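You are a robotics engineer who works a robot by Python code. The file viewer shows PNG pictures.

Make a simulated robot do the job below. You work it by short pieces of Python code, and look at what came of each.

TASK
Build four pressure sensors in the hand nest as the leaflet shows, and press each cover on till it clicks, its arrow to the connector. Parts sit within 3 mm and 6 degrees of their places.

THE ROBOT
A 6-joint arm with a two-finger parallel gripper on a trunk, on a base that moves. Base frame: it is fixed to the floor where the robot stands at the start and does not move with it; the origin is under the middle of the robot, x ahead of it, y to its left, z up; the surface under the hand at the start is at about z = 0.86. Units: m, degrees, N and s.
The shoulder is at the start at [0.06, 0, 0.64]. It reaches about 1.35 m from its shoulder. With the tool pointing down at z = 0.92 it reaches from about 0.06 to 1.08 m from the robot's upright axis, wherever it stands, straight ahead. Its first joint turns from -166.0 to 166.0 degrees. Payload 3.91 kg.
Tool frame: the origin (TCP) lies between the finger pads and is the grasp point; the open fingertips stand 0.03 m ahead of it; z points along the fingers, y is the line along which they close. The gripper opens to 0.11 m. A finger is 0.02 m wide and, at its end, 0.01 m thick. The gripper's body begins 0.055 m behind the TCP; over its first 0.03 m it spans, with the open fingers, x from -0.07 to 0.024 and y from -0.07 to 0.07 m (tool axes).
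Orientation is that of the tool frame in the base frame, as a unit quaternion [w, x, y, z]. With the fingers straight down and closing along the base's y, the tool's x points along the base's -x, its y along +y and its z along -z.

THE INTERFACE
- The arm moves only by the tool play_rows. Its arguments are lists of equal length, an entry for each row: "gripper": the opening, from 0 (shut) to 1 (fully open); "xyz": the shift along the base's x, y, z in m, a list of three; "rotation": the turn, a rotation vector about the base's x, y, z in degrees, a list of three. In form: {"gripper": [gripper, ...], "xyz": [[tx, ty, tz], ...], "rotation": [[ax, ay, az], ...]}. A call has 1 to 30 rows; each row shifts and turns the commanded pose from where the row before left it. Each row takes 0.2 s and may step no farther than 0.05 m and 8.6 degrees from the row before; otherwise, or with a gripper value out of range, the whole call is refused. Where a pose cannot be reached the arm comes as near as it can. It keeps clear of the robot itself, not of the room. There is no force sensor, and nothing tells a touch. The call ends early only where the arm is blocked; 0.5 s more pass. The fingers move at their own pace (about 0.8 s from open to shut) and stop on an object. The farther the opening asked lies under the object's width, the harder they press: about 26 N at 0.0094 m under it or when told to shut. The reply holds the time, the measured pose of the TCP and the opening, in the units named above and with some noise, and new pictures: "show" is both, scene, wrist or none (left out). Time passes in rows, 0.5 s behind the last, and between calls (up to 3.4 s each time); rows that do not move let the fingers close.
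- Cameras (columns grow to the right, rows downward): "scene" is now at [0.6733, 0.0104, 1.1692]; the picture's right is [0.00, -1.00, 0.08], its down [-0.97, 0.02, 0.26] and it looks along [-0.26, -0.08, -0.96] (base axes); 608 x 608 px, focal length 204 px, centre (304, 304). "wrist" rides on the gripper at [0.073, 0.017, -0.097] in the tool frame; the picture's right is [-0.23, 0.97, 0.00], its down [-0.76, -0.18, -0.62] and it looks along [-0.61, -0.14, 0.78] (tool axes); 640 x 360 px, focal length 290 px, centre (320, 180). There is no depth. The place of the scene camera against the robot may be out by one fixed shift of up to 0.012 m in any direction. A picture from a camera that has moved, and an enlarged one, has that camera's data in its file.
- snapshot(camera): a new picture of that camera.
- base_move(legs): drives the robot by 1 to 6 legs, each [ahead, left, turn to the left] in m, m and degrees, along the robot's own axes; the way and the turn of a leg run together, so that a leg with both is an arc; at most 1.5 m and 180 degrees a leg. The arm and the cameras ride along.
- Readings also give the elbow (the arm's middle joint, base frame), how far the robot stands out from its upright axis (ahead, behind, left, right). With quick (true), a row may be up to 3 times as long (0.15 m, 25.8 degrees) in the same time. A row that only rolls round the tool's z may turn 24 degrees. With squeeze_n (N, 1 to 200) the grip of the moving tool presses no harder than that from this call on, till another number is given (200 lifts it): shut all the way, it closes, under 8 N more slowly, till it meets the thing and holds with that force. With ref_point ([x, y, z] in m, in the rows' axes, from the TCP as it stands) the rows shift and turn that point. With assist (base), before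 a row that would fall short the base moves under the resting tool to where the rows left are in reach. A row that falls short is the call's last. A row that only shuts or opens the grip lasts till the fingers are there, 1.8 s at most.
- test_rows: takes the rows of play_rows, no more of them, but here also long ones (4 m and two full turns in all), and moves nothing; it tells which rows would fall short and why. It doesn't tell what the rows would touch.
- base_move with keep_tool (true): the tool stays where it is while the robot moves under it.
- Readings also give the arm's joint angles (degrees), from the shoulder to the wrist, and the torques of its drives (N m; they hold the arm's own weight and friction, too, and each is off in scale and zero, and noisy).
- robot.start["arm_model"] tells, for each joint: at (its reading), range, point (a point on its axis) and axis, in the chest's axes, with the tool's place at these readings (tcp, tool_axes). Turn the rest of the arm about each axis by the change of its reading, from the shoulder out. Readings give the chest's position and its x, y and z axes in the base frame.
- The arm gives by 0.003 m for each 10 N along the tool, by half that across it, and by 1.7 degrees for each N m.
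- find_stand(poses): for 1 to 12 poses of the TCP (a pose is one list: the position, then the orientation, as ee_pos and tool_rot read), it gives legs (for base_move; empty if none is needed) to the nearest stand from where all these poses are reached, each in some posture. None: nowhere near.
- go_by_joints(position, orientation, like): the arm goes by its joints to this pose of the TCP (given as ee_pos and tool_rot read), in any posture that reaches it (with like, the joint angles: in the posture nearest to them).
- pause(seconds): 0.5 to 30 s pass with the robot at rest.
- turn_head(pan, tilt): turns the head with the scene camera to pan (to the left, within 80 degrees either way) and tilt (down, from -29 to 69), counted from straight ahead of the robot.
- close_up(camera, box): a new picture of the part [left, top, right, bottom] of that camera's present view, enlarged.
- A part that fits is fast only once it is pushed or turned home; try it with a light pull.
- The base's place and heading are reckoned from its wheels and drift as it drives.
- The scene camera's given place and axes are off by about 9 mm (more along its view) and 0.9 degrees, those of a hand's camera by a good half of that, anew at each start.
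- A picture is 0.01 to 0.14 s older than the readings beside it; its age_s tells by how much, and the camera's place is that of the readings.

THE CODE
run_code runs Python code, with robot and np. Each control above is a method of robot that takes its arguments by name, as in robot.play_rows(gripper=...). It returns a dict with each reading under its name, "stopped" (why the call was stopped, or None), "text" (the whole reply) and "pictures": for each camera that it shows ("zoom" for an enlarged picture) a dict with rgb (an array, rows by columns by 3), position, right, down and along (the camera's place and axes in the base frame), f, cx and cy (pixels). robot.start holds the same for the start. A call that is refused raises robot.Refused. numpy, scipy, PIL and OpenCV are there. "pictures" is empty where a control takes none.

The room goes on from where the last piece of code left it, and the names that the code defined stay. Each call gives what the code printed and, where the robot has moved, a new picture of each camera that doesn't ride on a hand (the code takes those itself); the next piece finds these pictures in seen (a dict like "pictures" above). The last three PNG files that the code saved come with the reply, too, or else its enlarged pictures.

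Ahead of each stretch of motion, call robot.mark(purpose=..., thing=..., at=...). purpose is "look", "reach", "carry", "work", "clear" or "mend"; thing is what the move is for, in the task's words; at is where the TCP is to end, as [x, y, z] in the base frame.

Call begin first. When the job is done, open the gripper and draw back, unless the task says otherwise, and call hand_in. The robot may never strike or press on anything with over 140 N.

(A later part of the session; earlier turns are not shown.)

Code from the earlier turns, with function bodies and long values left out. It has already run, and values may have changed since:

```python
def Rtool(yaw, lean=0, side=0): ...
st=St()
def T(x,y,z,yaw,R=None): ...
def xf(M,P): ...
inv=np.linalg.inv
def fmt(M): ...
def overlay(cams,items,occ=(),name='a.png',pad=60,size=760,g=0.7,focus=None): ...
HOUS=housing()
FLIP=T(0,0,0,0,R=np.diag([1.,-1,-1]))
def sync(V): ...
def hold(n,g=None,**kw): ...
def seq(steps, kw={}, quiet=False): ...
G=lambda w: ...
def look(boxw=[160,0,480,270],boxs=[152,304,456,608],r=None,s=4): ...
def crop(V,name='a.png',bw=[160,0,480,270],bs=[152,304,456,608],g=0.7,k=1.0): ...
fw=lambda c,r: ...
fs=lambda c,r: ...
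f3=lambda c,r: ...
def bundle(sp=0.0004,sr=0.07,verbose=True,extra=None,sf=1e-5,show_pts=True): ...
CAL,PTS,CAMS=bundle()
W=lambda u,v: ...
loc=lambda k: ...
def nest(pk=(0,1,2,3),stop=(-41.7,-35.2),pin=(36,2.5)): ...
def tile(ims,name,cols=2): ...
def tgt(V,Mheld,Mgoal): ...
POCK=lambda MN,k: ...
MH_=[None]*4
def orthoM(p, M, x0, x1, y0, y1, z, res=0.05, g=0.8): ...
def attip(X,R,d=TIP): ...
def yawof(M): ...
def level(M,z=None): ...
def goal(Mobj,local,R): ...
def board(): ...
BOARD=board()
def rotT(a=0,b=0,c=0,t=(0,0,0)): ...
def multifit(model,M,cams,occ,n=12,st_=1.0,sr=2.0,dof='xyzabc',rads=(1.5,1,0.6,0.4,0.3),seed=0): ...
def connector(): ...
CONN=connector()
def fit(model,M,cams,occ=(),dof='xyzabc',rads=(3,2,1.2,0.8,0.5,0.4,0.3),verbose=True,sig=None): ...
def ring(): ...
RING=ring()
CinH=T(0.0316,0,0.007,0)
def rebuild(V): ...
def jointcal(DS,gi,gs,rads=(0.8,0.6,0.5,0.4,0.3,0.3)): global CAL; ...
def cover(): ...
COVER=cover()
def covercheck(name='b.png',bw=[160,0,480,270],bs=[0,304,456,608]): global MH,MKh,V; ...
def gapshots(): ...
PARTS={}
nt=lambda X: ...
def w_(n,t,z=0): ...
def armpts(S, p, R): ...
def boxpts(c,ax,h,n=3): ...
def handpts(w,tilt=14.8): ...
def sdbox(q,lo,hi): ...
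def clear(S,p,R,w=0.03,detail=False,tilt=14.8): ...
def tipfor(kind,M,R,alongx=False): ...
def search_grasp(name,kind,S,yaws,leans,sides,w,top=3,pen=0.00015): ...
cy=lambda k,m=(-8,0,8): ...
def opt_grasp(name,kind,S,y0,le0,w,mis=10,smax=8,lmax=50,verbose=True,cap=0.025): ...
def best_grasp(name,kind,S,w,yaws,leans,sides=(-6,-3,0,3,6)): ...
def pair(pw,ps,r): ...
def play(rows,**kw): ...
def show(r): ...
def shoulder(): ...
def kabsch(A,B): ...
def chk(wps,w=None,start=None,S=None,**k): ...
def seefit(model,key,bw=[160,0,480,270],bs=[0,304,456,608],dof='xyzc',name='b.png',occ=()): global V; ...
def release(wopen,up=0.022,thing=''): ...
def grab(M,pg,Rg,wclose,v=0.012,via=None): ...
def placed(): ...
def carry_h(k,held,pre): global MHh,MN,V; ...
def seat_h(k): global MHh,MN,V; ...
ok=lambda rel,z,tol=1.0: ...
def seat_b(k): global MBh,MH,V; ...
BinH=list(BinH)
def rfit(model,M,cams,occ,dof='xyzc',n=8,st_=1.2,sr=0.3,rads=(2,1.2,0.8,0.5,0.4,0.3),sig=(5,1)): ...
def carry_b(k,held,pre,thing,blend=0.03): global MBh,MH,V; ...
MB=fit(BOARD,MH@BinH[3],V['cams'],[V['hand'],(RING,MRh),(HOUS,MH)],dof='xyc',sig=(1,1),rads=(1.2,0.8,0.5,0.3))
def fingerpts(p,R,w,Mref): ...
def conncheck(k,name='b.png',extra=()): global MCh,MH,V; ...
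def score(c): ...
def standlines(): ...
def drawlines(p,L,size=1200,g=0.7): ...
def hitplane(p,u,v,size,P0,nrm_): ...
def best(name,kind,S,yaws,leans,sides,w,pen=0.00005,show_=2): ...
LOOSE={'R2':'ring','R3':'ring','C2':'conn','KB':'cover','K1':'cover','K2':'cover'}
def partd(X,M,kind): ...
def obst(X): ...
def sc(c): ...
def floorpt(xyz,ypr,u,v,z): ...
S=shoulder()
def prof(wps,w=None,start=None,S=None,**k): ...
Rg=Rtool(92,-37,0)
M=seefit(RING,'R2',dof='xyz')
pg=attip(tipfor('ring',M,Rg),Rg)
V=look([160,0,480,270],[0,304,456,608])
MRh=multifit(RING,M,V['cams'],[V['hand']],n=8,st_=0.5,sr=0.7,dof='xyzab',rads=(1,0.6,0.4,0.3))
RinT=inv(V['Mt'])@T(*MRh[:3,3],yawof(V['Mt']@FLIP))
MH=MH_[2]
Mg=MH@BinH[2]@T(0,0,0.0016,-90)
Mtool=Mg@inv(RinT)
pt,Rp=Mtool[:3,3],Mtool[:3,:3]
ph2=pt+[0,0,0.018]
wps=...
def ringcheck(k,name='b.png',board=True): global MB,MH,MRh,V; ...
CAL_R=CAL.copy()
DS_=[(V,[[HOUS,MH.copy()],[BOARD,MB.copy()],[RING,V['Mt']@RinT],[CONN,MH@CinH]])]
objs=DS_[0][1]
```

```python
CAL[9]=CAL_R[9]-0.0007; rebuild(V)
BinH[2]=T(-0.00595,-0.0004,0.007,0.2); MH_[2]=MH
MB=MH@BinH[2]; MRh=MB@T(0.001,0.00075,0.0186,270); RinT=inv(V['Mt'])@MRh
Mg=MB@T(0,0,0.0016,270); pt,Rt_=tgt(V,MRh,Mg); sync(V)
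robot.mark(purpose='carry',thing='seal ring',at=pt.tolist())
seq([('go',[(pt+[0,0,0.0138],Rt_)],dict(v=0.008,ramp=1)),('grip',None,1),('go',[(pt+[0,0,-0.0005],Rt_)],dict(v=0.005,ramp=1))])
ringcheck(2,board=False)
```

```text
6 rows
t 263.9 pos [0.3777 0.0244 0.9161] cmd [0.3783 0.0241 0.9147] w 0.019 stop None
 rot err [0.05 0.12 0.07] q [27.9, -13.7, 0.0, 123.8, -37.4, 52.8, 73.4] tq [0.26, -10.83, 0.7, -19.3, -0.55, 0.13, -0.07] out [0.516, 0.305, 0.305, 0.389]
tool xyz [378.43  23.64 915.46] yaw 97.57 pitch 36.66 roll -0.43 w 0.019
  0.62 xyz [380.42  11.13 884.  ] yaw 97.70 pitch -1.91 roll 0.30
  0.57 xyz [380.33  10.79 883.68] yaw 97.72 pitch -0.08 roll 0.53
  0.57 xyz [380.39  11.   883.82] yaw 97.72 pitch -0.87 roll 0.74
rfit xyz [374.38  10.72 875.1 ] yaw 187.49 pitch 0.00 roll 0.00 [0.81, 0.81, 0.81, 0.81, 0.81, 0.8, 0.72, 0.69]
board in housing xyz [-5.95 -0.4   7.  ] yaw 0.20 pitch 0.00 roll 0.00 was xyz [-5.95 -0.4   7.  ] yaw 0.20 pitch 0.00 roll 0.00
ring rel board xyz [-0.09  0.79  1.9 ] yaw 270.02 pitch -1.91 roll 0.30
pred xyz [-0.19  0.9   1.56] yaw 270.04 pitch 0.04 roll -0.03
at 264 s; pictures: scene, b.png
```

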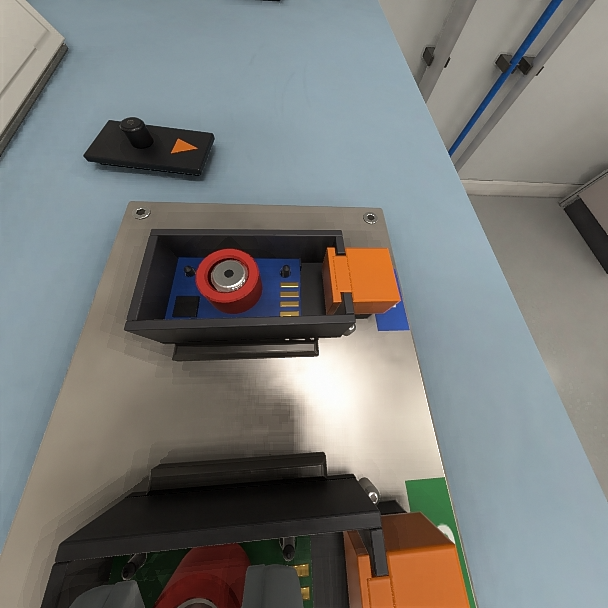

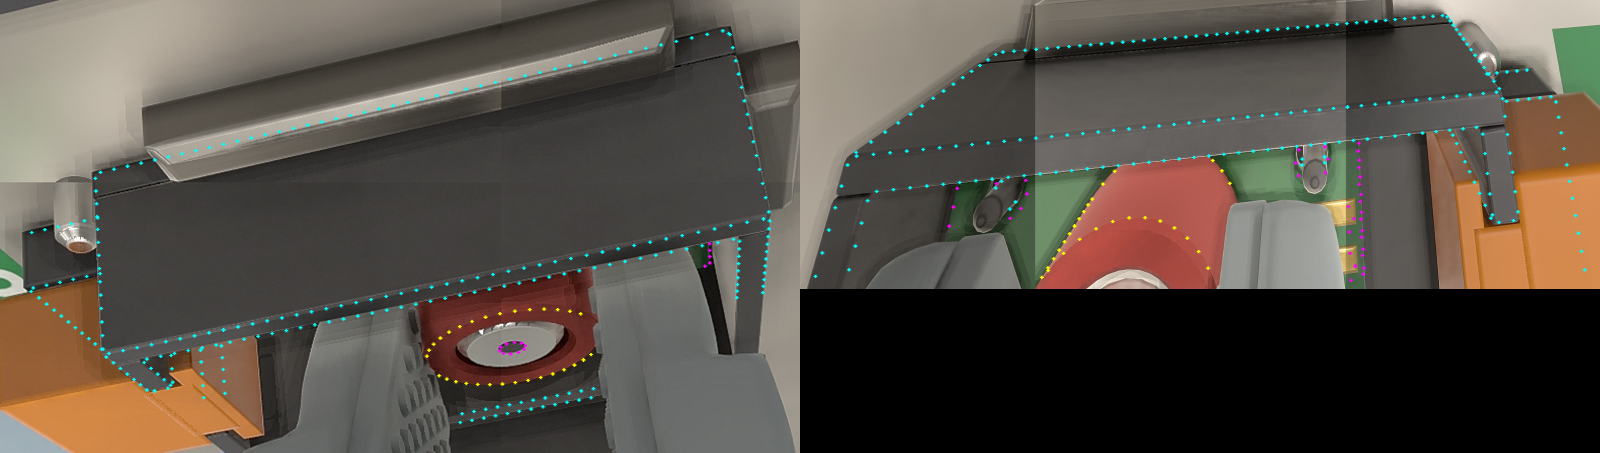

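```python
MH_[2]=MH; VN=V; S=shoulder(); SKIP={'R3'}
o=best('R3','ring',S,range(92,104,2),range(-50,-42,1),range(-2,3,2),0.032,show_=4)
M=PARTS['R3']; Rg=Rtool(97,-48,0); pg=attip(tipfor('ring',M,Rg),Rg); ph=pg-Rg[:,2]*0.024; print(nt(pg),nt(ph),clear(S,pg,Rg,0.032,True))
sync(V); p1=st.p+[0,0,0.02]; SKIP={'R3',2}
wps=[(p1+[0.003,0.02,0.035],st.R),(w_(0.45,0.18,0.985),Rtool(98,-42,0)),(w_(0.70,0.20,0.965),Rtool(98,-48,0)),(w_(0.765,0.10,0.945),Rg),(w_(0.767,0.0,0.925),Rg),(ph,Rg)]
prof(wps,w=0.032,blend=0.03,start=(p1,st.R),ramp=3)
```

```text
R3 0.0137 yaw 96 (rel 96) lean -47 side 0 {'board': (22, 'fore'), 'rib': (27, 'body'), 'wall': (18, 'body'), 'table': (16, 'finger'), 'foot': (26, 'finger'), 'parts': (22, 'finger')} (array([-51.,  64.,  94.]), np.float64(0.884))
   R3 0.0133 yaw 96 (rel 96) lean -48 side 0 {'board': (24, 'fore'), 'rib': (26, 'body'), 'wall': (18, 'body'), 'table': (16, 'finger'), 'foot': (26, 'finger'), 'parts': (21, 'finger')} (array([-52.,  64.,  95.]), np.float64(0.882))
   R3 0.0133 yaw 98 (rel 98) lean -48 side 0 {'board': (23, 'fore'), 'rib': (24, 'body'), 'wall': (21, 'body'), 'table': (16, 'finger'), 'foot': (25, 'finger'), 'parts': (21, 'finger')} (array([-52.,  62.,  93.]), np.float64(0.877))
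   R3 0.0133 yaw 100 (rel 100) lean -48 side 0 {'board': (21, 'fore'), 'rib': (21, 'body'), 'wall': (23, 'body'), 'table': (16, 'finger'), 'foot': (24, 'finger'), 'parts': (21, 'finger')} (array([-53.,  61.,  92.]), np.float64(0.872))
[ 0.7682 -0.0592  0.8887] [ 0.7684 -0.0413  0.9047] (0.0157, {'board': (0.0235, 'fore'), 'rib': (0.0251, 'body'), 'wall': (0.0199, 'body'), 'table': (0.0157, 'finger'), 'foot': (0.0253, 'finger'), 'parts': (0.0211, 'finger')}, array([-52.,  63.,  94.]), np.float64(0.88))
0 [ 0.378 -0.027  0.936] parts 41/cam [-36.  54.  72.]
1 [ 0.379 -0.023  0.942] parts 47/cam [-36.  55.  72.]
2 [ 0.383 -0.011  0.96 ] parts 53/tip [-36.  58.  72.]
3 [0.393 0.018 0.972] parts 49/tip [-37.  61.  75.]
4 [0.408 0.06  0.976] parts 51/tip [-39.  65.  81.]
5 [0.422 0.102 0.979] parts 48/tip [-41.  69.  86.]
6 [0.437 0.144 0.982] parts 52/tip [-42.  73.  92.]
7 [0.459 0.178 0.984]  [-43.  77.  96.]
8 [0.501 0.184 0.981]  [-45.  77.  98.]
9 [0.546 0.188 0.977]  [-46.  77. 100.]
10 [0.591 0.191 0.974]  [-47.  77. 101.]
11 [0.635 0.195 0.97 ]  [-48.  78. 102.]
12 [0.68  0.198 0.967]  [-49.  78. 103.]
13 [0.713 0.179 0.961]  [-49.  78. 102.]
14 [0.737 0.143 0.954] wall 51/body parts 52/tip [-50.  76. 100.]
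15 [0.76  0.105 0.946] wall 28/body parts 56/tip [-50.  74.  98.]
16 [0.766 0.063 0.938] wall 22/body table 58/upper parts 58/cam [-51.  72.  97.]
17 [0.767 0.02  0.929] rib 53/tip wall 22/body table 53/upper foot 58/finger parts 29/tip [-51.  69.  95.]
18 [ 0.768 -0.015  0.917] board 55/fore rib 45/finger wall 21/body table 44/finger foot 47/finger parts 18/tip [-51.  67.  94.]
19 [ 0.768 -0.035  0.908] board 40/fore rib 38/body wall 20/body table 35/finger foot 39/finger parts 21/tip [-52.  65.  94.]
20 [ 0.768 -0.041  0.905] board 36/fore rib 34/body wall 20/body table 32/finger foot 36/finger parts 22/finger [-52.  65.  94.]
at 264 s; pictures: none, as the robot has not moved
```

```python
V=VN; sync(V)
release(0.024,0.020,'seal ring')
V=look([160,0,480,270],[0,304,456,608])
MH=fit(HOUS,MH,V['cams'],[V['hand'],(RING,MRh),(BOARD,MB),(CONN,MH@CinH)],dof='xyzc',sig=(1,0.3),rads=(1.5,0.8,0.5,0.3))
MR=fit(RING,MH@T(-0.006,0.0,0.0086,0),V['cams'],[V['hand'],(HOUS,MH)],dof='xyz',sig=(1,1),rads=(1,0.5,0.3))
rel=inv(MH)@MR; print('rel',fmt(rel))
overlay(V['cams'],[(RING,MR),(HOUS,MH),(BOARD,MH@BinH[2])],[V['hand']],name='a.png',pad=60,size=800)
if abs(rel[2,3]-0.0086)<0.001 and chk(wps,w=0.032,blend=0.03,ramp=3)>0.015:
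    robot.mark(purpose='reach',thing='seal ring',at=pg.tolist())
    seq([('go',wps,dict(blend=0.03,ramp=3,g=G(0.032),gspan=(0.2,0.5)))])
    M=seefit(RING,'R3',dof='xyz')
```

```text
tool xyz [378.91  23.22 934.73] yaw 97.64 pitch 36.68 roll -0.36 w 0.0239
fit xyz [374.58  10.34 874.75] yaw 187.53 pitch 0.00 roll 0.00 n [275, 163] of 491 inl 357 rms 0.12
fit xyz [380.18  10.71 883.62] yaw 187.53 pitch 0.00 roll 0.00 n [54, 56] of 115 inl 93 rms 0.09
rel xyz [-5.6   0.37  8.86] yaw 360.00 pitch 0.00 roll 0.00
 path 20 rows; worst at 18.0 (0.0179, {'board': (0.0554, 'fore'), 'rib': (0.0448, 'finger'), 'wall': (0.0206, 'body'), 'table': (0.0444, 'finger'), 'foot': (0.0472, 'finger'), 'parts': (0.0179, 'tip')}, array([-51.,  67.,  94.]), np.float64(0.881))
20 rows
t 269.8 pos [0.7664 0.0601 0.905 ] cmd [0.7671 0.0606 0.9047] w 0.0322 stop None
 rot err [-0.18  0.36 -0.14] q [10.1, 20.2, 0.0, 88.7, -51.8, 65.2, 93.6] tq [-0.61, -46.01, 0.47, -21.12, -1.25, 0.17, -0.03] out [0.903, 0.305, 0.305, 0.333]
tool xyz [766.43  60.31 904.63] yaw 97.28 pitch 48.17 roll 0.41 w 0.0322
fit xyz [771.85  26.68 859.95] yaw 0.00 pitch 0.00 roll 0.00 n [81, 76] of 157 inl 130 rms 0.08
moved [ 0.61 -0.28  0.05]
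at 270 s; pictures: scene, a.png, b.png
```

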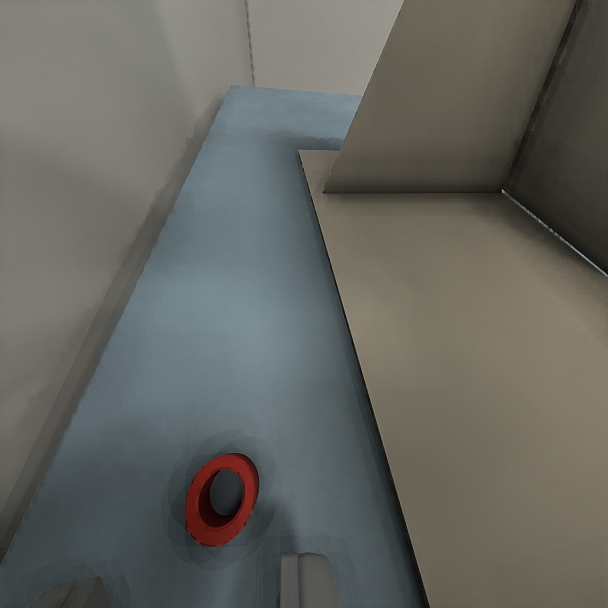

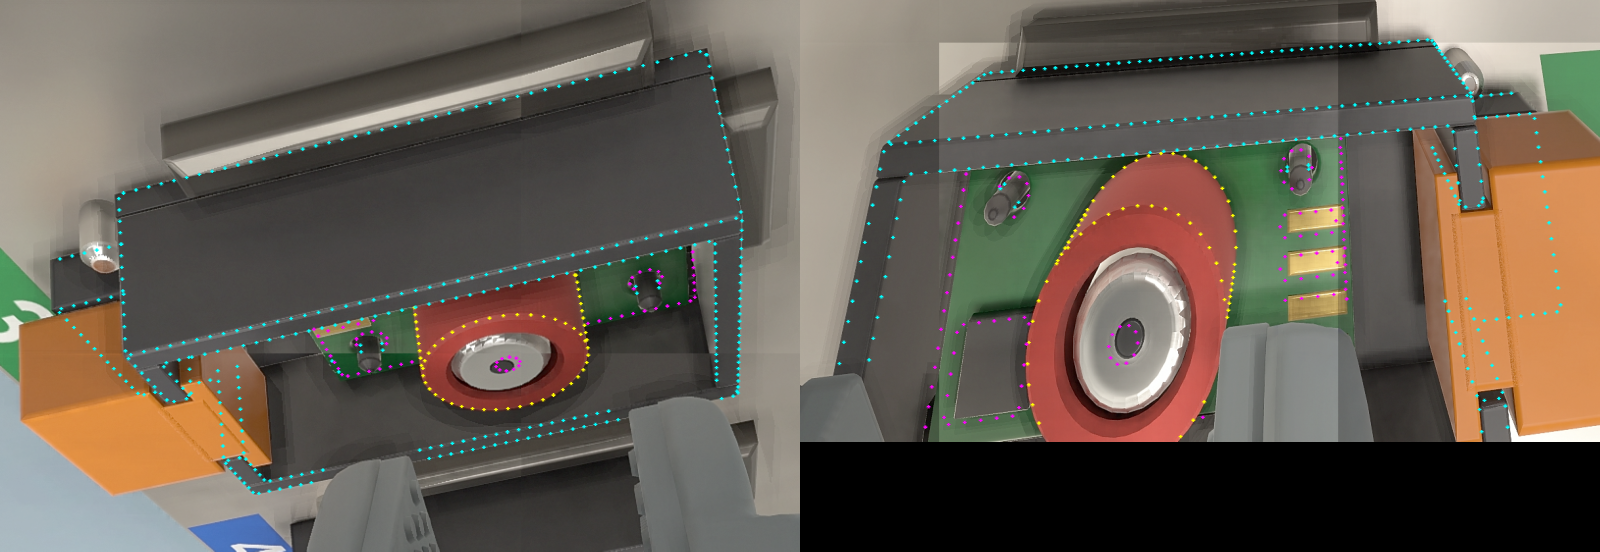

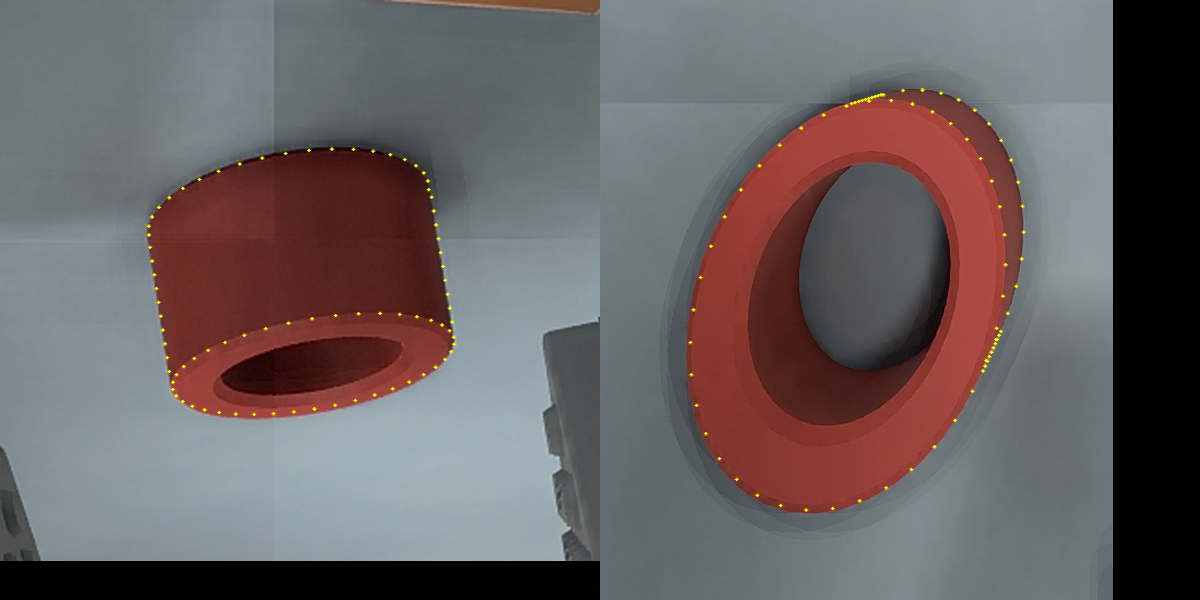

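```python
pg=attip(tipfor('ring',M,Rg)+[0,0,0.0004],Rg)
robot.mark(purpose='reach',thing='seal ring',at=pg.tolist())
held=grab(M,pg,Rg,0.013,via=[])
V=look([160,0,480,270],[0,304,456,608])
MRh=multifit(RING,M,V['cams'],[V['hand']],n=8,st_=0.5,sr=0.7,dof='xyzab',rads=(1,0.6,0.4,0.3))
overlay(V['cams'],[(RING,MRh)],[V['hand']],name='b.png',pad=100,size=600)
sync(V); RinT=inv(V['Mt'])@T(*MRh[:3,3],yawof(V['Mt']@FLIP))
MH=MH_[1]; Mg=MH@BinH[1]@T(0,0,0.0016,-90); Mtool=Mg@inv(RinT); pt,Rp=Mtool[:3,3],Mtool[:3,:3]; ph2=pt+[0,0,0.018]; print(pt,fmt(Mtool@FLIP))
for o in fingerpts(pt,Rp,0.02,MH): print(o)
SKIP={'R3',1}
wps=[(st.p-st.R[:,2]*0.024+[0,0,0.003],Rg),(w_(0.767,0.0,0.93),Rg),(w_(0.762,0.10,0.948),Rg),(w_(0.70,0.20,0.965),Rtool(98,-48,0)),(w_(0.46,0.19,0.985),Rp),(ph2+[0.005,0.02,0.04],Rp),(ph2,Rp)]
prof(wps,w=0.02,blend=0.03,ramp=3); print(clear(S,pt,Rp,0.02,True))
```

```text
5 rows
t 271.5 pos [0.7719 0.0421 0.8886] cmd [0.7699 0.0427 0.8891] w 0.0192 stop None
 rot err [-0.01  0.   -0.15] q [11.3, 21.2, 0.0, 88.9, -52.2, 63.4, 94.2] tq [-0.5, -45.96, 0.89, -20.8, -1.04, 0.21, -0.07] out [0.907, 0.305, 0.305, 0.35]
tool xyz [771.08  42.54 888.38] yaw 96.84 pitch 48.06 roll -0.18 w 0.0192
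  0.67 xyz [773.58  25.26 860.3 ] yaw 0.03 pitch -2.76 roll -0.93
  0.66 xyz [773.54  25.12 860.25] yaw 0.04 pitch -3.02 roll -1.20
  0.64 xyz [773.6   25.27 860.31] yaw 360.00 pitch -2.89 roll -0.84
[0.36574576 0.10816862 0.91184622] xyz [365.75 108.17 911.85] yaw 97.20 pitch 48.06 roll -0.18
(array([-15.09,  -3.31,  10.55]), array([-15.07, -14.94,  21.  ]))
(array([-15.05,  10.06,  25.42]), array([-15.06,  14.98,  21.  ]))
(array([ 4.91, -3.32, 10.51]), array([  4.93, -15.  ,  21.  ]))
(array([ 4.95, 10.05, 25.38]), array([ 4.94, 14.93, 21.  ]))
0 [ 0.77  -0.06   0.888] board 23/fore rib 26/body wall 18/body table 15/finger foot 32/finger parts 22/finger [-52.  63.  94.]
1 [ 0.77  -0.055  0.893] board 26/fore rib 29/body wall 18/body table 20/finger foot 34/finger parts 24/finger [-52.  64.  94.]
2 [ 0.77  -0.04   0.907] board 37/fore rib 37/body wall 18/body table 34/finger foot 43/finger parts 24/tip [-52.  65.  94.]
3 [ 0.768 -0.01   0.924] board 58/fore rib 50/body wall 20/body table 50/upper foot 56/finger parts 24/tip [-51.  68.  94.]
4 [0.766 0.029 0.935] wall 23/body table 55/upper parts 37/tip [-51.  70.  95.]
5 [0.763 0.071 0.943] wall 25/body table 60/upper [-50.  72.  97.]
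6 [0.755 0.11  0.95 ] wall 34/body parts 58/tip [-50.  75.  99.]
7 [0.733 0.146 0.956] wall 56/body parts 58/tip [-50.  76. 100.]
8 [0.711 0.182 0.962]  [-49.  78. 102.]
9 [0.679 0.199 0.967]  [-49.  79. 103.]
10 [0.637 0.197 0.97 ]  [-49.  78. 103.]
11 [0.594 0.196 0.974]  [-49.  78. 103.]
12 [0.552 0.194 0.977]  [-49.  79. 103.]
13 [0.51  0.192 0.981]  [-49.  79. 103.]
14 [0.469 0.188 0.984]  [-49.  79. 102.]
15 [0.441 0.162 0.981] parts 58/tip [-50.  77.  99.]
16 [0.417 0.127 0.976] parts 42/tip [-50.  73.  96.]
17 [0.394 0.092 0.971] parts 50/tip [-51.  68.  92.]
18 [0.382 0.071 0.953] parts 50/finger [-51.  65.  92.]
19 [0.378 0.062 0.936] parts 42/finger [-52.  62.  92.]
20 [0.377 0.059 0.93 ] table 57/finger parts 40/finger [-52.  61.  93.]
(0.0219, {'board': (0.1069, 'finger'), 'rib': (0.1313, 'tip'), 'wall': (0.4119, 'body'), 'table': (0.0388, 'finger'), 'foot': (0.1089, 'finger'), 'parts': (0.0219, 'body')}, array([-53.,  60.,  95.]), np.float64(0.559))
at 272 s; pictures: scene, b.png
```

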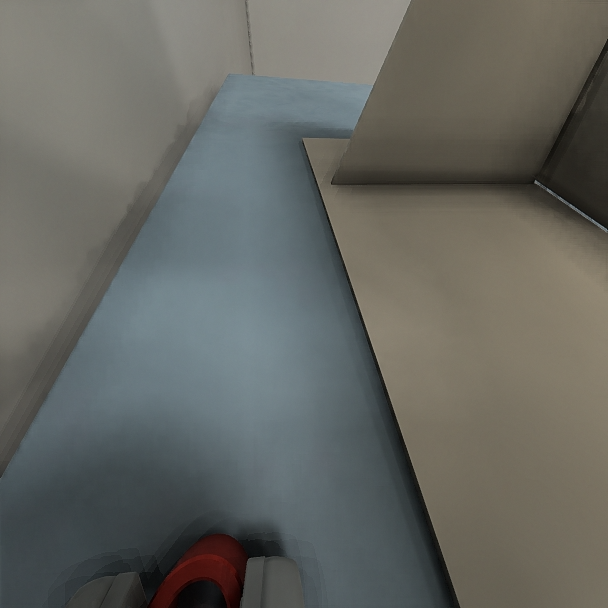

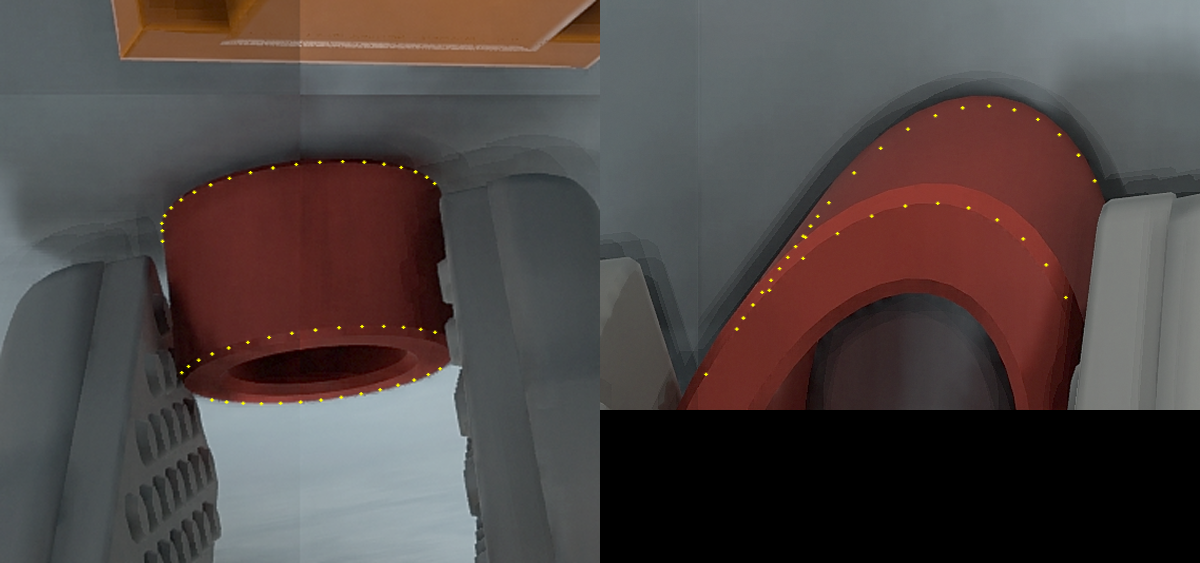

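```python
MR2=multifit(RING,MRh@T(0,-0.0005,0.0004,0),V['cams'],[V['hand']],n=40,st_=0.6,sr=2.5,dof='xyzab',rads=(0.8,0.6,0.4,0.3),seed=3)
print(fmt(inv(V['Mt']@FLIP)@MR2))
overlay(V['cams'],[(RING,MR2)],[V['hand']],name='b.png',pad=140,size=750)
```

```text
0.81 xyz [773.95  24.85 860.19] yaw 0.09 pitch -3.74 roll -0.47
  0.78 xyz [773.89  24.85 860.22] yaw 0.04 pitch -3.10 roll -0.41
  0.76 xyz [773.86  24.92 860.44] yaw 0.01 pitch -3.19 roll 0.63
xyz [  9.    -0.65 -32.17] yaw 262.70 pitch 2.67 roll 47.19
at 272 s; pictures: b.png
```

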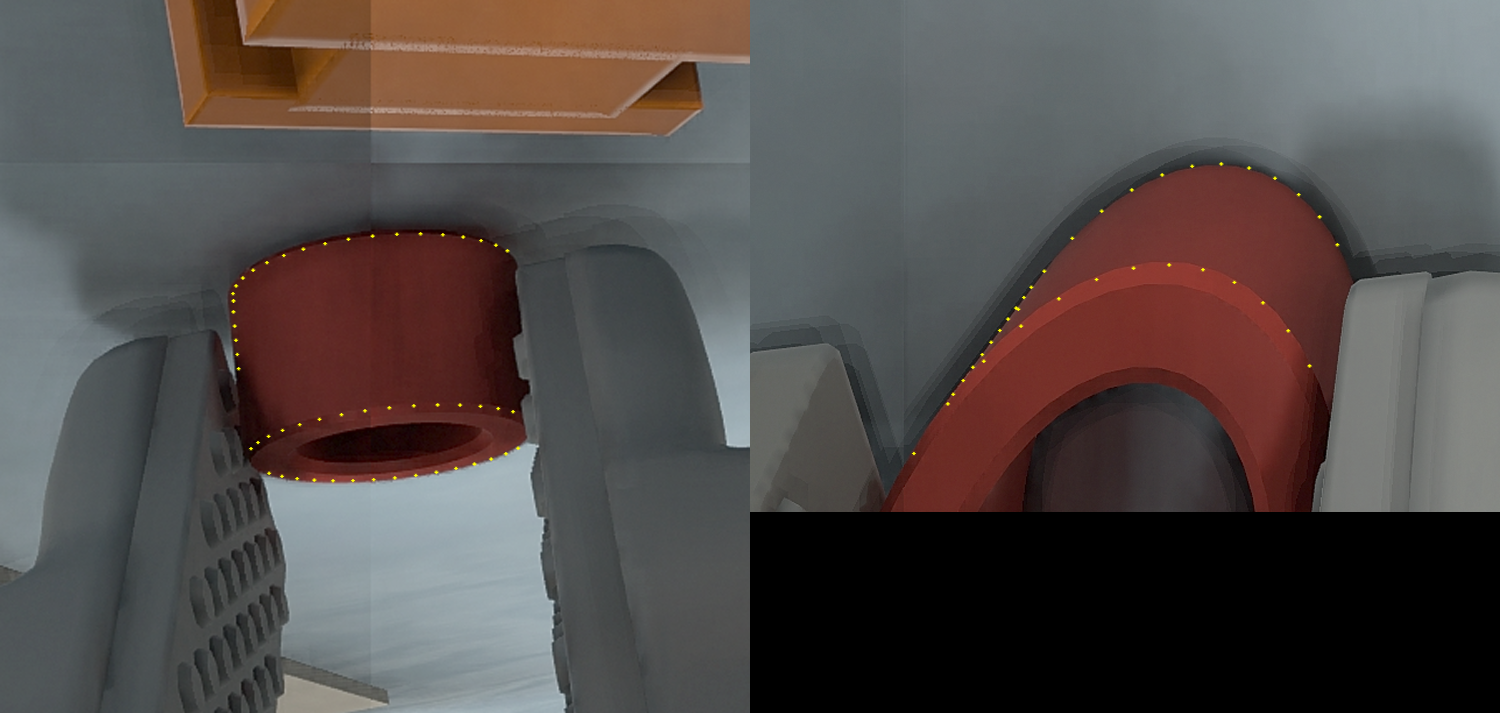

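```python
LOOSE.pop('R3')
yw=yawof(V['Mt']@FLIP); MRh=MR2@T(0,0,0,yw-yawof(MR2)); RinT=inv(V['Mt'])@MRh
Mtool=Mg@inv(inv(V['Mt'])@T(*xf(MRh,np.array([0,0,0.003]))-[0,0,0.003],yw)); pt,Rp=Mtool[:3,3],Mtool[:3,:3]; ph2=pt+[0,0,0.018]
wps=wps[:4]+[(w_(0.46,0.19,0.985),Rp),(ph2+[0.005,0.02,0.04],Rp),(ph2,Rp)]
robot.mark(purpose='carry',thing='seal ring',at=pt.tolist())
seq([('go',wps,dict(blend=0.03,ramp=3))])
ringcheck(1)
```

```text
20 rows
t 276.1 pos [0.3649 0.1088 0.9308] cmd [0.3656 0.1085 0.93  ] w 0.0188 stop None
 rot err [0.11 0.11 0.07] q [13.5, -19.1, 0.0, 129.3, -52.2, 61.4, 92.4] tq [-0.05, -5.83, 1.24, -20.84, -1.04, 0.28, 0.08] out [0.502, 0.305, 0.305, 0.305]
tool xyz [365.16 108.76 930.1 ] yaw 97.37 pitch 48.00 roll -0.10 w 0.0188
  0.85 xyz [368.22  91.29 901.53] yaw 97.31 pitch 0.14 roll -3.42
  0.85 xyz [368.23  91.29 901.53] yaw 97.31 pitch 0.13 roll -3.50
  0.85 xyz [368.21  91.29 901.53] yaw 97.31 pitch 0.12 roll -3.35
rfit xyz [363.02  90.36 874.92] yaw 187.05 pitch 0.00 roll 0.00 [0.81, 0.81, 0.81, 0.81, 0.8, 0.62, 0.61, 0.55]
fit xyz [368.03  91.06 881.92] yaw 187.22 pitch 0.00 roll 0.00 n [18, 61] of 83 inl 64 rms 0.09
board in housing xyz [-5.06 -0.08  7.  ] yaw 0.16 pitch 0.00 roll 0.00 was xyz [-5.42  0.01  7.  ] yaw 359.84 pitch 0.00 roll 0.00
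ring rel board xyz [-0.21 -0.2  19.61] yaw 270.10 pitch 0.14 roll -3.42
pred xyz [-0.12 -0.04 19.96] yaw 270.06 pitch 0.84 roll -3.61
at 276 s; pictures: scene, b.png
```

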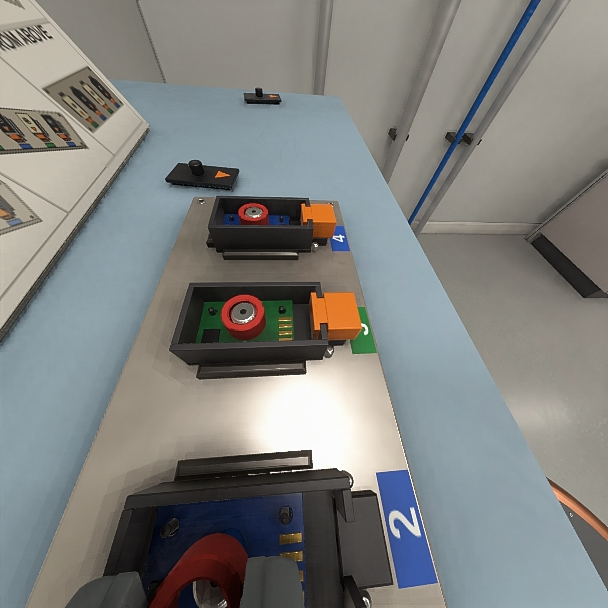

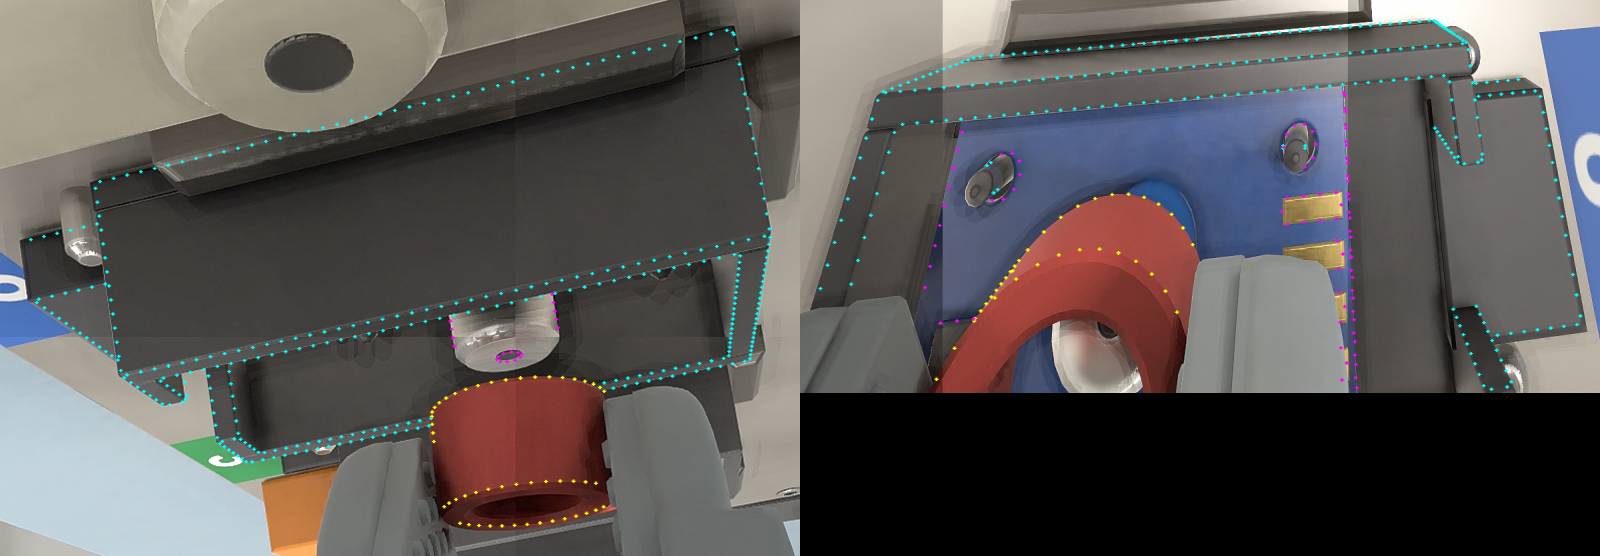

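```python
MH_[1]=MH; BinH[1]=inv(MH)@MB; RinT=inv(V['Mt'])@MRh
Mg=MB@T(0,0.0002,0.0016,270); pt,Rt_=tgt(V,MRh,Mg); sync(V)
for o in fingerpts(pt,Rt_,0.02,MH): print(o)
print(clear(S,pt,Rt_,0.02,True))
robot.mark(purpose='carry',thing='seal ring',at=pt.tolist())
seq([('go',[(pt+[0,0,0.0140],Rt_)],dict(v=0.008,ramp=1,w=3)),('grip',None,1),('go',[(pt+[0,0,0.0004],Rt_)],dict(v=0.005,ramp=1))])
ringcheck(1,board=False)
```

```text
(array([-14.43,  -3.52,  10.46]), array([-14.98, -15.19,  21.  ]))
(array([-15.36,   9.89,  25.26]), array([-15.14,  14.61,  21.  ]))
(array([ 5.54, -3.42, 11.63]), array([  5.04, -13.79,  21.  ]))
(array([ 4.6 , 10.  , 26.44]), array([ 4.89, 16.01, 21.  ]))
(0.0223, {'board': (0.1062, 'finger'), 'rib': (0.1311, 'tip'), 'wall': (0.4063, 'body'), 'table': (0.0376, 'finger'), 'foot': (0.1082, 'finger'), 'parts': (0.0223, 'body')}, array([-53.,  63.,  92.]), np.float64(0.566))
8 rows
t 277.9 pos [0.367  0.1082 0.913 ] cmd [0.3667 0.1085 0.9125] w 0.0188 stop None
 rot err [0.21 0.12 0.09] q [13.0, -17.6, 0.0, 130.0, -52.7, 62.7, 91.8] tq [-0.68, -7.39, -0.19, -21.18, -1.15, 0.21, 0.06] out [0.506, 0.305, 0.305, 0.305]
tool xyz [366.69 108.66 912.94] yaw 101.23 pitch 47.60 roll 5.05 w 0.0188
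  0.53 xyz [367.99  90.72 885.01] yaw 97.36 pitch -0.88 roll -1.35
  0.53 xyz [368.1   90.95 883.88] yaw 97.35 pitch 0.05 roll 0.00
  0.50 xyz [368.14  90.96 883.89] yaw 97.35 pitch 0.10 roll -0.47
rfit xyz [363.2   89.51 874.56] yaw 187.07 pitch 0.00 roll 0.00 [0.7, 0.7, 0.7, 0.7, 0.48, 0.45, 0.44, 0.38]
board in housing xyz [-5.06 -0.08  7.  ] yaw 0.16 pitch 0.00 roll 0.00 was xyz [-5.06 -0.08  7.  ] yaw 0.16 pitch 0.00 roll 0.00
ring rel board xyz [ 0.16 -0.53  3.44] yaw 270.13 pitch -0.88 roll -1.35
pred xyz [ 0.07 -0.91  2.73] yaw 270.12 pitch -0.14 roll 0.05
at 278 s; pictures: scene, b.png
```

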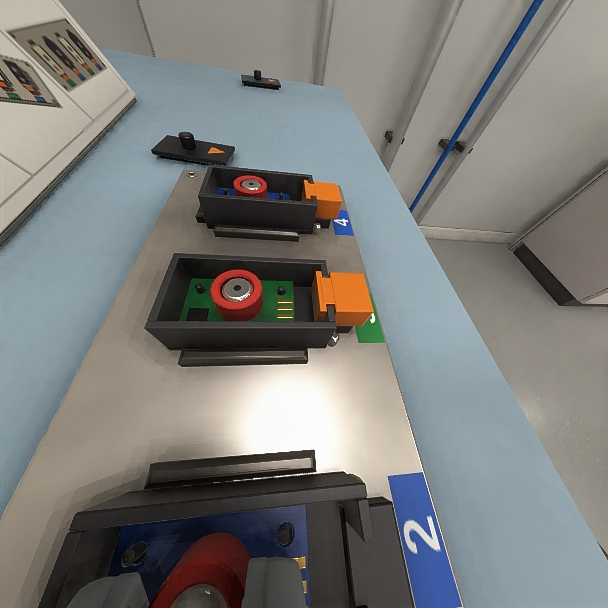

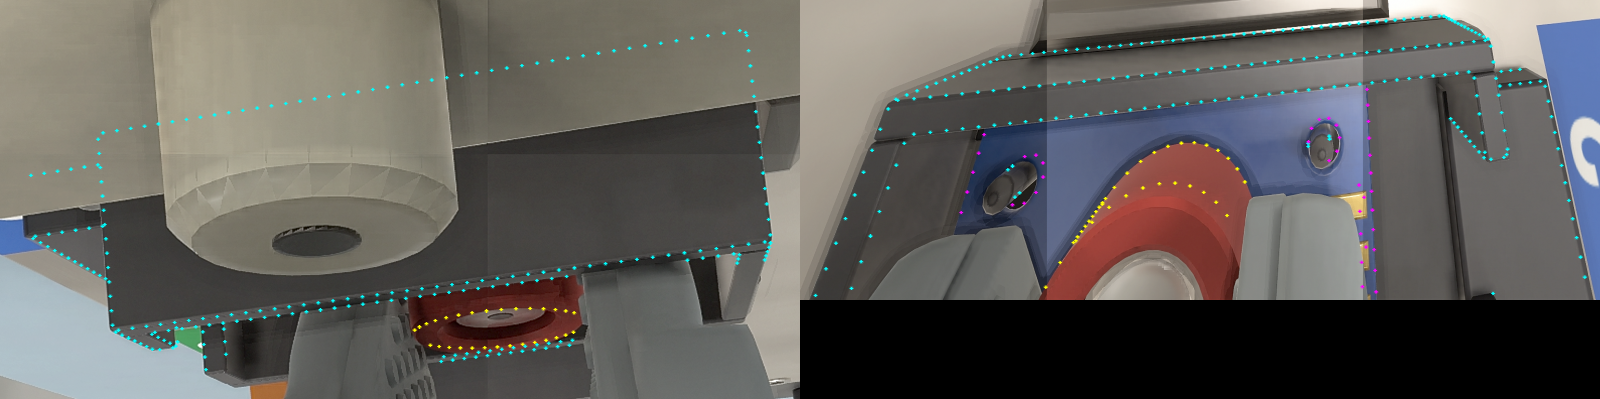

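```python
sync(V)
release(0.0235,0.020,'seal ring')
V=look([160,0,480,270],[0,304,456,608])
MH=fit(HOUS,MH_[1],V['cams'],[V['hand'],(RING,MRh),(BOARD,MB),(COVER,MH_[0]@T(0,0,0.021,0))],dof='xyzc',sig=(1,0.3),rads=(1.5,0.8,0.5,0.3))
MR=fit(RING,MH@T(-0.0052,0.0,0.0086,0),V['cams'],[V['hand'],(HOUS,MH)],dof='xyz',sig=(1,1),rads=(1,0.5,0.3))
rel=inv(MH)@MR; print('rel',fmt(rel)); MH_[1]=MH
overlay(V['cams'],[(RING,MR),(HOUS,MH),(BOARD,MH@BinH[1])],[V['hand']],name='a.png',pad=60,size=800)
S=shoulder(); SKIP={'C2'}; M=PARTS['C2']; print(fmt(M)); out=[]
for yw in range(137,156,2):
    for le in range(-52,-40,1):
        for sd in range(0,13,2):
            R=Rtool(yw,le,sd); p=attip(tipfor('conn',M,R,True)+[0,0,0.0003*abs(sd)],R); c=clear(S,p,R,0.036,True)
            mis=np.degrees(np.arccos(abs(R[:,1]@M[:3,0]))); out.append((mis,sc(c),yw,le,sd,c))
for lim in (0.006,0.008,0.009,0.010,0.012):
    o=min([o for o in out if o[1]>=lim],key=lambda o:o[0]); print(lim,'mis %.1f'%o[0],o[2:5],{k:(round(v[0]*1e3),v[1]) for k,v in o[5][1].items()},o[5][2:])
```

```text
tool xyz [366.92 109.8  932.56] yaw 101.32 pitch 47.58 roll 5.10 w 0.0237
fit xyz [363.64  90.87 874.56] yaw 187.16 pitch 0.00 roll 0.00 n [332, 242] of 607 inl 457 rms 0.09
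fit xyz [369.15  91.74 883.47] yaw 187.16 pitch 0.00 roll 0.00 n [39, 66] of 115 inl 94 rms 0.08
rel xyz [-5.58 -0.18  8.91] yaw 360.00 pitch 0.00 roll 0.00
xyz [776.94  86.17 859.9 ] yaw 65.13 pitch 0.00 roll 0.00
0.006 mis 8.6 (149, -51, 6) {'board': (13, 'fore'), 'rib': (10, 'body'), 'wall': (14, 'head'), 'table': (8, 'cam'), 'foot': (9, 'cam'), 'parts': (46, 'body')} (array([-50.,  24.,  54.]), np.float64(0.779))
0.008 mis 10.1 (149, -48, 8) {'board': (14, 'fore'), 'rib': (13, 'body'), 'wall': (8, 'head'), 'table': (13, 'finger'), 'foot': (16, 'cam'), 'parts': (47, 'body')} (array([-45.,  28.,  48.]), np.float64(0.79))
0.009 mis 10.1 (149, -50, 8) {'board': (17, 'fore'), 'rib': (12, 'body'), 'wall': (10, 'head'), 'table': (10, 'cam'), 'foot': (12, 'cam'), 'parts': (45, 'body')} (array([-49.,  26.,  52.]), np.float64(0.783))
0.01 mis 10.1 (147, -50, 6) {'board': (17, 'fore'), 'rib': (11, 'body'), 'wall': (12, 'head'), 'table': (10, 'cam'), 'foot': (13, 'cam'), 'parts': (46, 'body')} (array([-49.,  26.,  55.]), np.float64(0.784))
0.012 mis 12.8 (143, -49, 4) {'board': (20, 'fore'), 'rib': (14, 'body'), 'wall': (12, 'head'), 'table': (13, 'cam'), 'foot': (18, 'cam'), 'parts': (45, 'cam')} (array([-48.,  29.,  59.]), np.float64(0.791))
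at 280 s; pictures: scene, a.png
```

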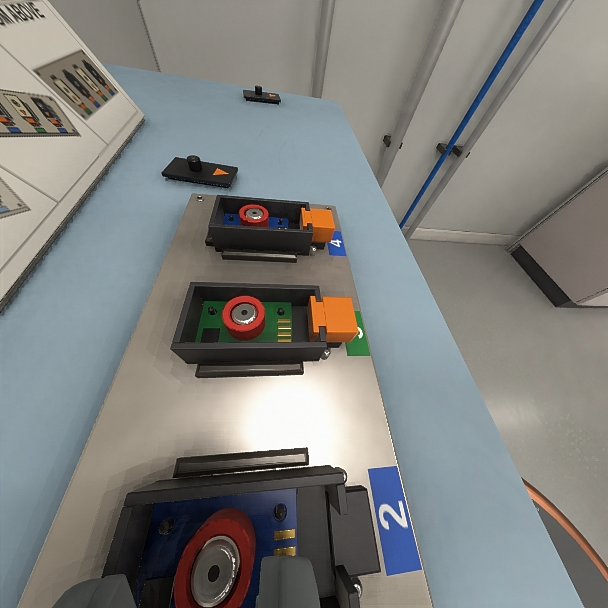

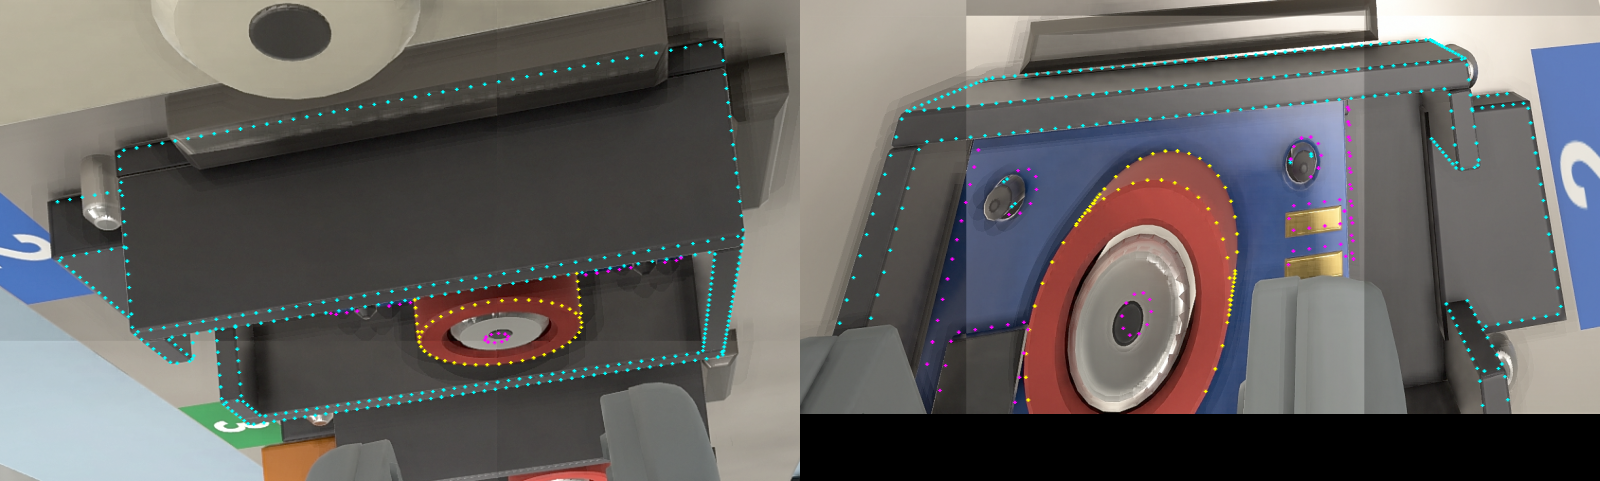

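```python
VO=V; Rg=Rtool(146,-49.5,5); M=PARTS['C2']; pg=goal(M,(7.4,-6.2,11.7),Rg); print(nt(pg),clear(S,pg,Rg,0.036,True))
for o in fingerpts(pg,Rg,0.036,M): print(o[0])
for d in ([0,0,0.02],-Rg[:,2]*0.024,w_(-0.008,0.016,0.018),w_(-0.01,0.03,0.022),w_(-0.015,0.06,0.03),w_(-0.02,0.10,0.04),w_(-0.04,0.14,0.05),w_(-0.08,0.18,0.06)):
    c=clear(S,pg+d,Rg,0.036,True); print(nt(np.array(d)),{k:(round(v[0]*1e3),v[1]) for k,v in c[1].items()},c[2])
```

```text
[0.7758 0.0009 0.8897] (0.0119, {'board': (0.0172, 'fore'), 'rib': (0.0121, 'body'), 'wall': (0.0122, 'head'), 'table': (0.0119, 'cam'), 'foot': (0.015, 'cam'), 'parts': (0.0471, 'body')}, array([-48.,  27.,  55.]), np.float64(0.786))
[25.48 -2.53  2.56]
[ 24.73 -15.56  17.71]
[-9.93  3.16  5.69]
[-10.68  -9.87  20.84]
[0.   0.   0.02] {'board': (14, 'fore'), 'rib': (17, 'body'), 'wall': (12, 'head'), 'table': (32, 'cam'), 'foot': (33, 'cam'), 'parts': (60, 'cam')} [-45.  28.  52.]
[-0.0127  0.0131  0.0155] {'board': (22, 'wrist'), 'rib': (19, 'body'), 'wall': (25, 'head'), 'table': (27, 'cam'), 'foot': (36, 'cam'), 'parts': (55, 'body')} [-47.  28.  55.]
[-0.008  0.016  0.018] {'board': (26, 'wrist'), 'rib': (23, 'body'), 'wall': (20, 'head'), 'table': (30, 'cam'), 'foot': (39, 'cam'), 'parts': (56, 'body')} [-47.  28.  55.]
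[-0.01   0.03   0.022] {'board': (36, 'wrist'), 'rib': (36, 'body'), 'wall': (22, 'head'), 'table': (34, 'cam'), 'foot': (49, 'finger'), 'parts': (56, 'body')} [-47.  29.  56.]
[-0.015  0.06   0.03 ] {'board': (59, 'link'), 'rib': (61, 'body'), 'wall': (27, 'head'), 'table': (42, 'cam'), 'foot': (53, 'finger'), 'parts': (43, 'finger')} [-48.  31.  58.]
[-0.02  0.1   0.04] {'board': (71, 'head'), 'rib': (95, 'finger'), 'wall': (32, 'head'), 'table': (52, 'cam'), 'foot': (61, 'finger'), 'parts': (33, 'tip')} [-49.  34.  61.]
[-0.04  0.14  0.05] {'board': (78, 'head'), 'rib': (123, 'tip'), 'wall': (52, 'head'), 'table': (62, 'cam'), 'foot': (78, 'finger'), 'parts': (37, 'tip')} [-50.  37.  63.]
[-0.08  0.18  0.06] {'board': (92, 'head'), 'rib': (149, 'head'), 'wall': (92, 'head'), 'table': (72, 'cam'), 'foot': (112, 'finger'), 'parts': (74, 'tip')} [-51.  40.  66.]
at 280 s; pictures: none, as the robot has not moved
```

```python
V=VO; sync(V); ph=pg-Rg[:,2]*0.024; SKIP={'C2',1}
wps=[(st.p+[0.003,0.015,0.035],st.R),(w_(0.46,0.19,0.985),Rtool(112,-48,3)),(w_(0.67,0.205,0.962),Rtool(138,-49.5,5)),(pg+w_(-0.028,0.125,0.05),Rg),(pg+w_(-0.013,0.05,0.028),Rg),(ph,Rg)]
prof(wps,w=0.036,blend=0.03,ramp=3)
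if chk(wps,w=0.036,blend=0.03,ramp=3)>0.016:
    robot.mark(purpose='reach',thing='connector',at=pg.tolist())
    seq([('go',wps,dict(blend=0.03,ramp=3,g=G(0.038),gspan=(0.2,0.5)))])
    M=seefit(CONN,'C2')
```

```text
0 [0.378 0.06  0.933] table 58/finger parts 40/finger [-52.  64.  90.]
1 [0.379 0.063 0.939] parts 43/finger [-52.  65.  89.]
2 [0.383 0.073 0.958] parts 51/finger [-51.  67.  88.]
3 [0.399 0.099 0.971] parts 47/tip [-50.  69.  88.]
4 [0.423 0.135 0.977] parts 43/tip [-50.  70.  89.]
5 [0.448 0.171 0.982]  [-50.  70.  89.]
6 [0.482 0.191 0.982]  [-51.  68.  88.]
7 [0.526 0.195 0.978]  [-52.  64.  85.]
8 [0.57  0.198 0.973]  [-52.  59.  82.]
9 [0.615 0.201 0.968]  [-53.  55.  79.]
10 [0.658 0.203 0.963]  [-53.  50.  75.]
11 [0.693 0.182 0.955]  [-52.  45.  71.]
12 [0.723 0.151 0.947] parts 51/tip [-51.  40.  66.]
13 [0.748 0.117 0.937] wall 40/head table 59/cam parts 31/tip [-49.  36.  61.]
14 [0.758 0.076 0.925] wall 30/head table 47/cam foot 57/finger parts 39/tip [-48.  32.  59.]
15 [0.762 0.041 0.914] board 44/wrist rib 43/body wall 26/head table 37/cam foot 49/finger parts 52/finger [-47.  30.  56.]
16 [0.763 0.021 0.908] board 27/wrist rib 25/body wall 25/head table 30/cam foot 42/cam parts 55/body [-47.  28.  55.]
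17 [0.763 0.014 0.905] board 22/wrist rib 19/body wall 25/head table 27/cam foot 36/cam parts 55/body [-47.  28.  55.]
 path 17 rows; worst at 17.0 (0.0186, {'board': (0.0217, 'wrist'), 'rib': (0.0186, 'body'), 'wall': (0.025, 'head'), 'table': (0.0274, 'cam'), 'foot': (0.0356, 'cam'), 'parts': (0.055, 'body')}, array([-47.,  28.,  55.]), np.float64(0.78))
17 rows
t 283.4 pos [0.7541 0.1142 0.9059] cmd [0.7545 0.1148 0.9052] w 0.0378 stop None
 rot err [ 0.06  0.12 -0.62] q [11.9, 9.8, 0.0, 103.5, -47.0, 28.2, 55.1] tq [-0.74, -35.96, 1.14, -21.6, -0.52, -0.42, -0.09] out [0.891, 0.305, 0.305, 0.305]
tool xyz [754.06 113.91 905.2 ] yaw 151.31 pitch 49.28 roll 7.56 w 0.0378
fit xyz [776.79  86.73 859.05] yaw 64.62 pitch 0.00 roll 0.00 n [203, 166] of 423 inl 288 rms 0.09
moved [-0.15  0.56 -0.85]
at 283 s; pictures: scene, b.png
```

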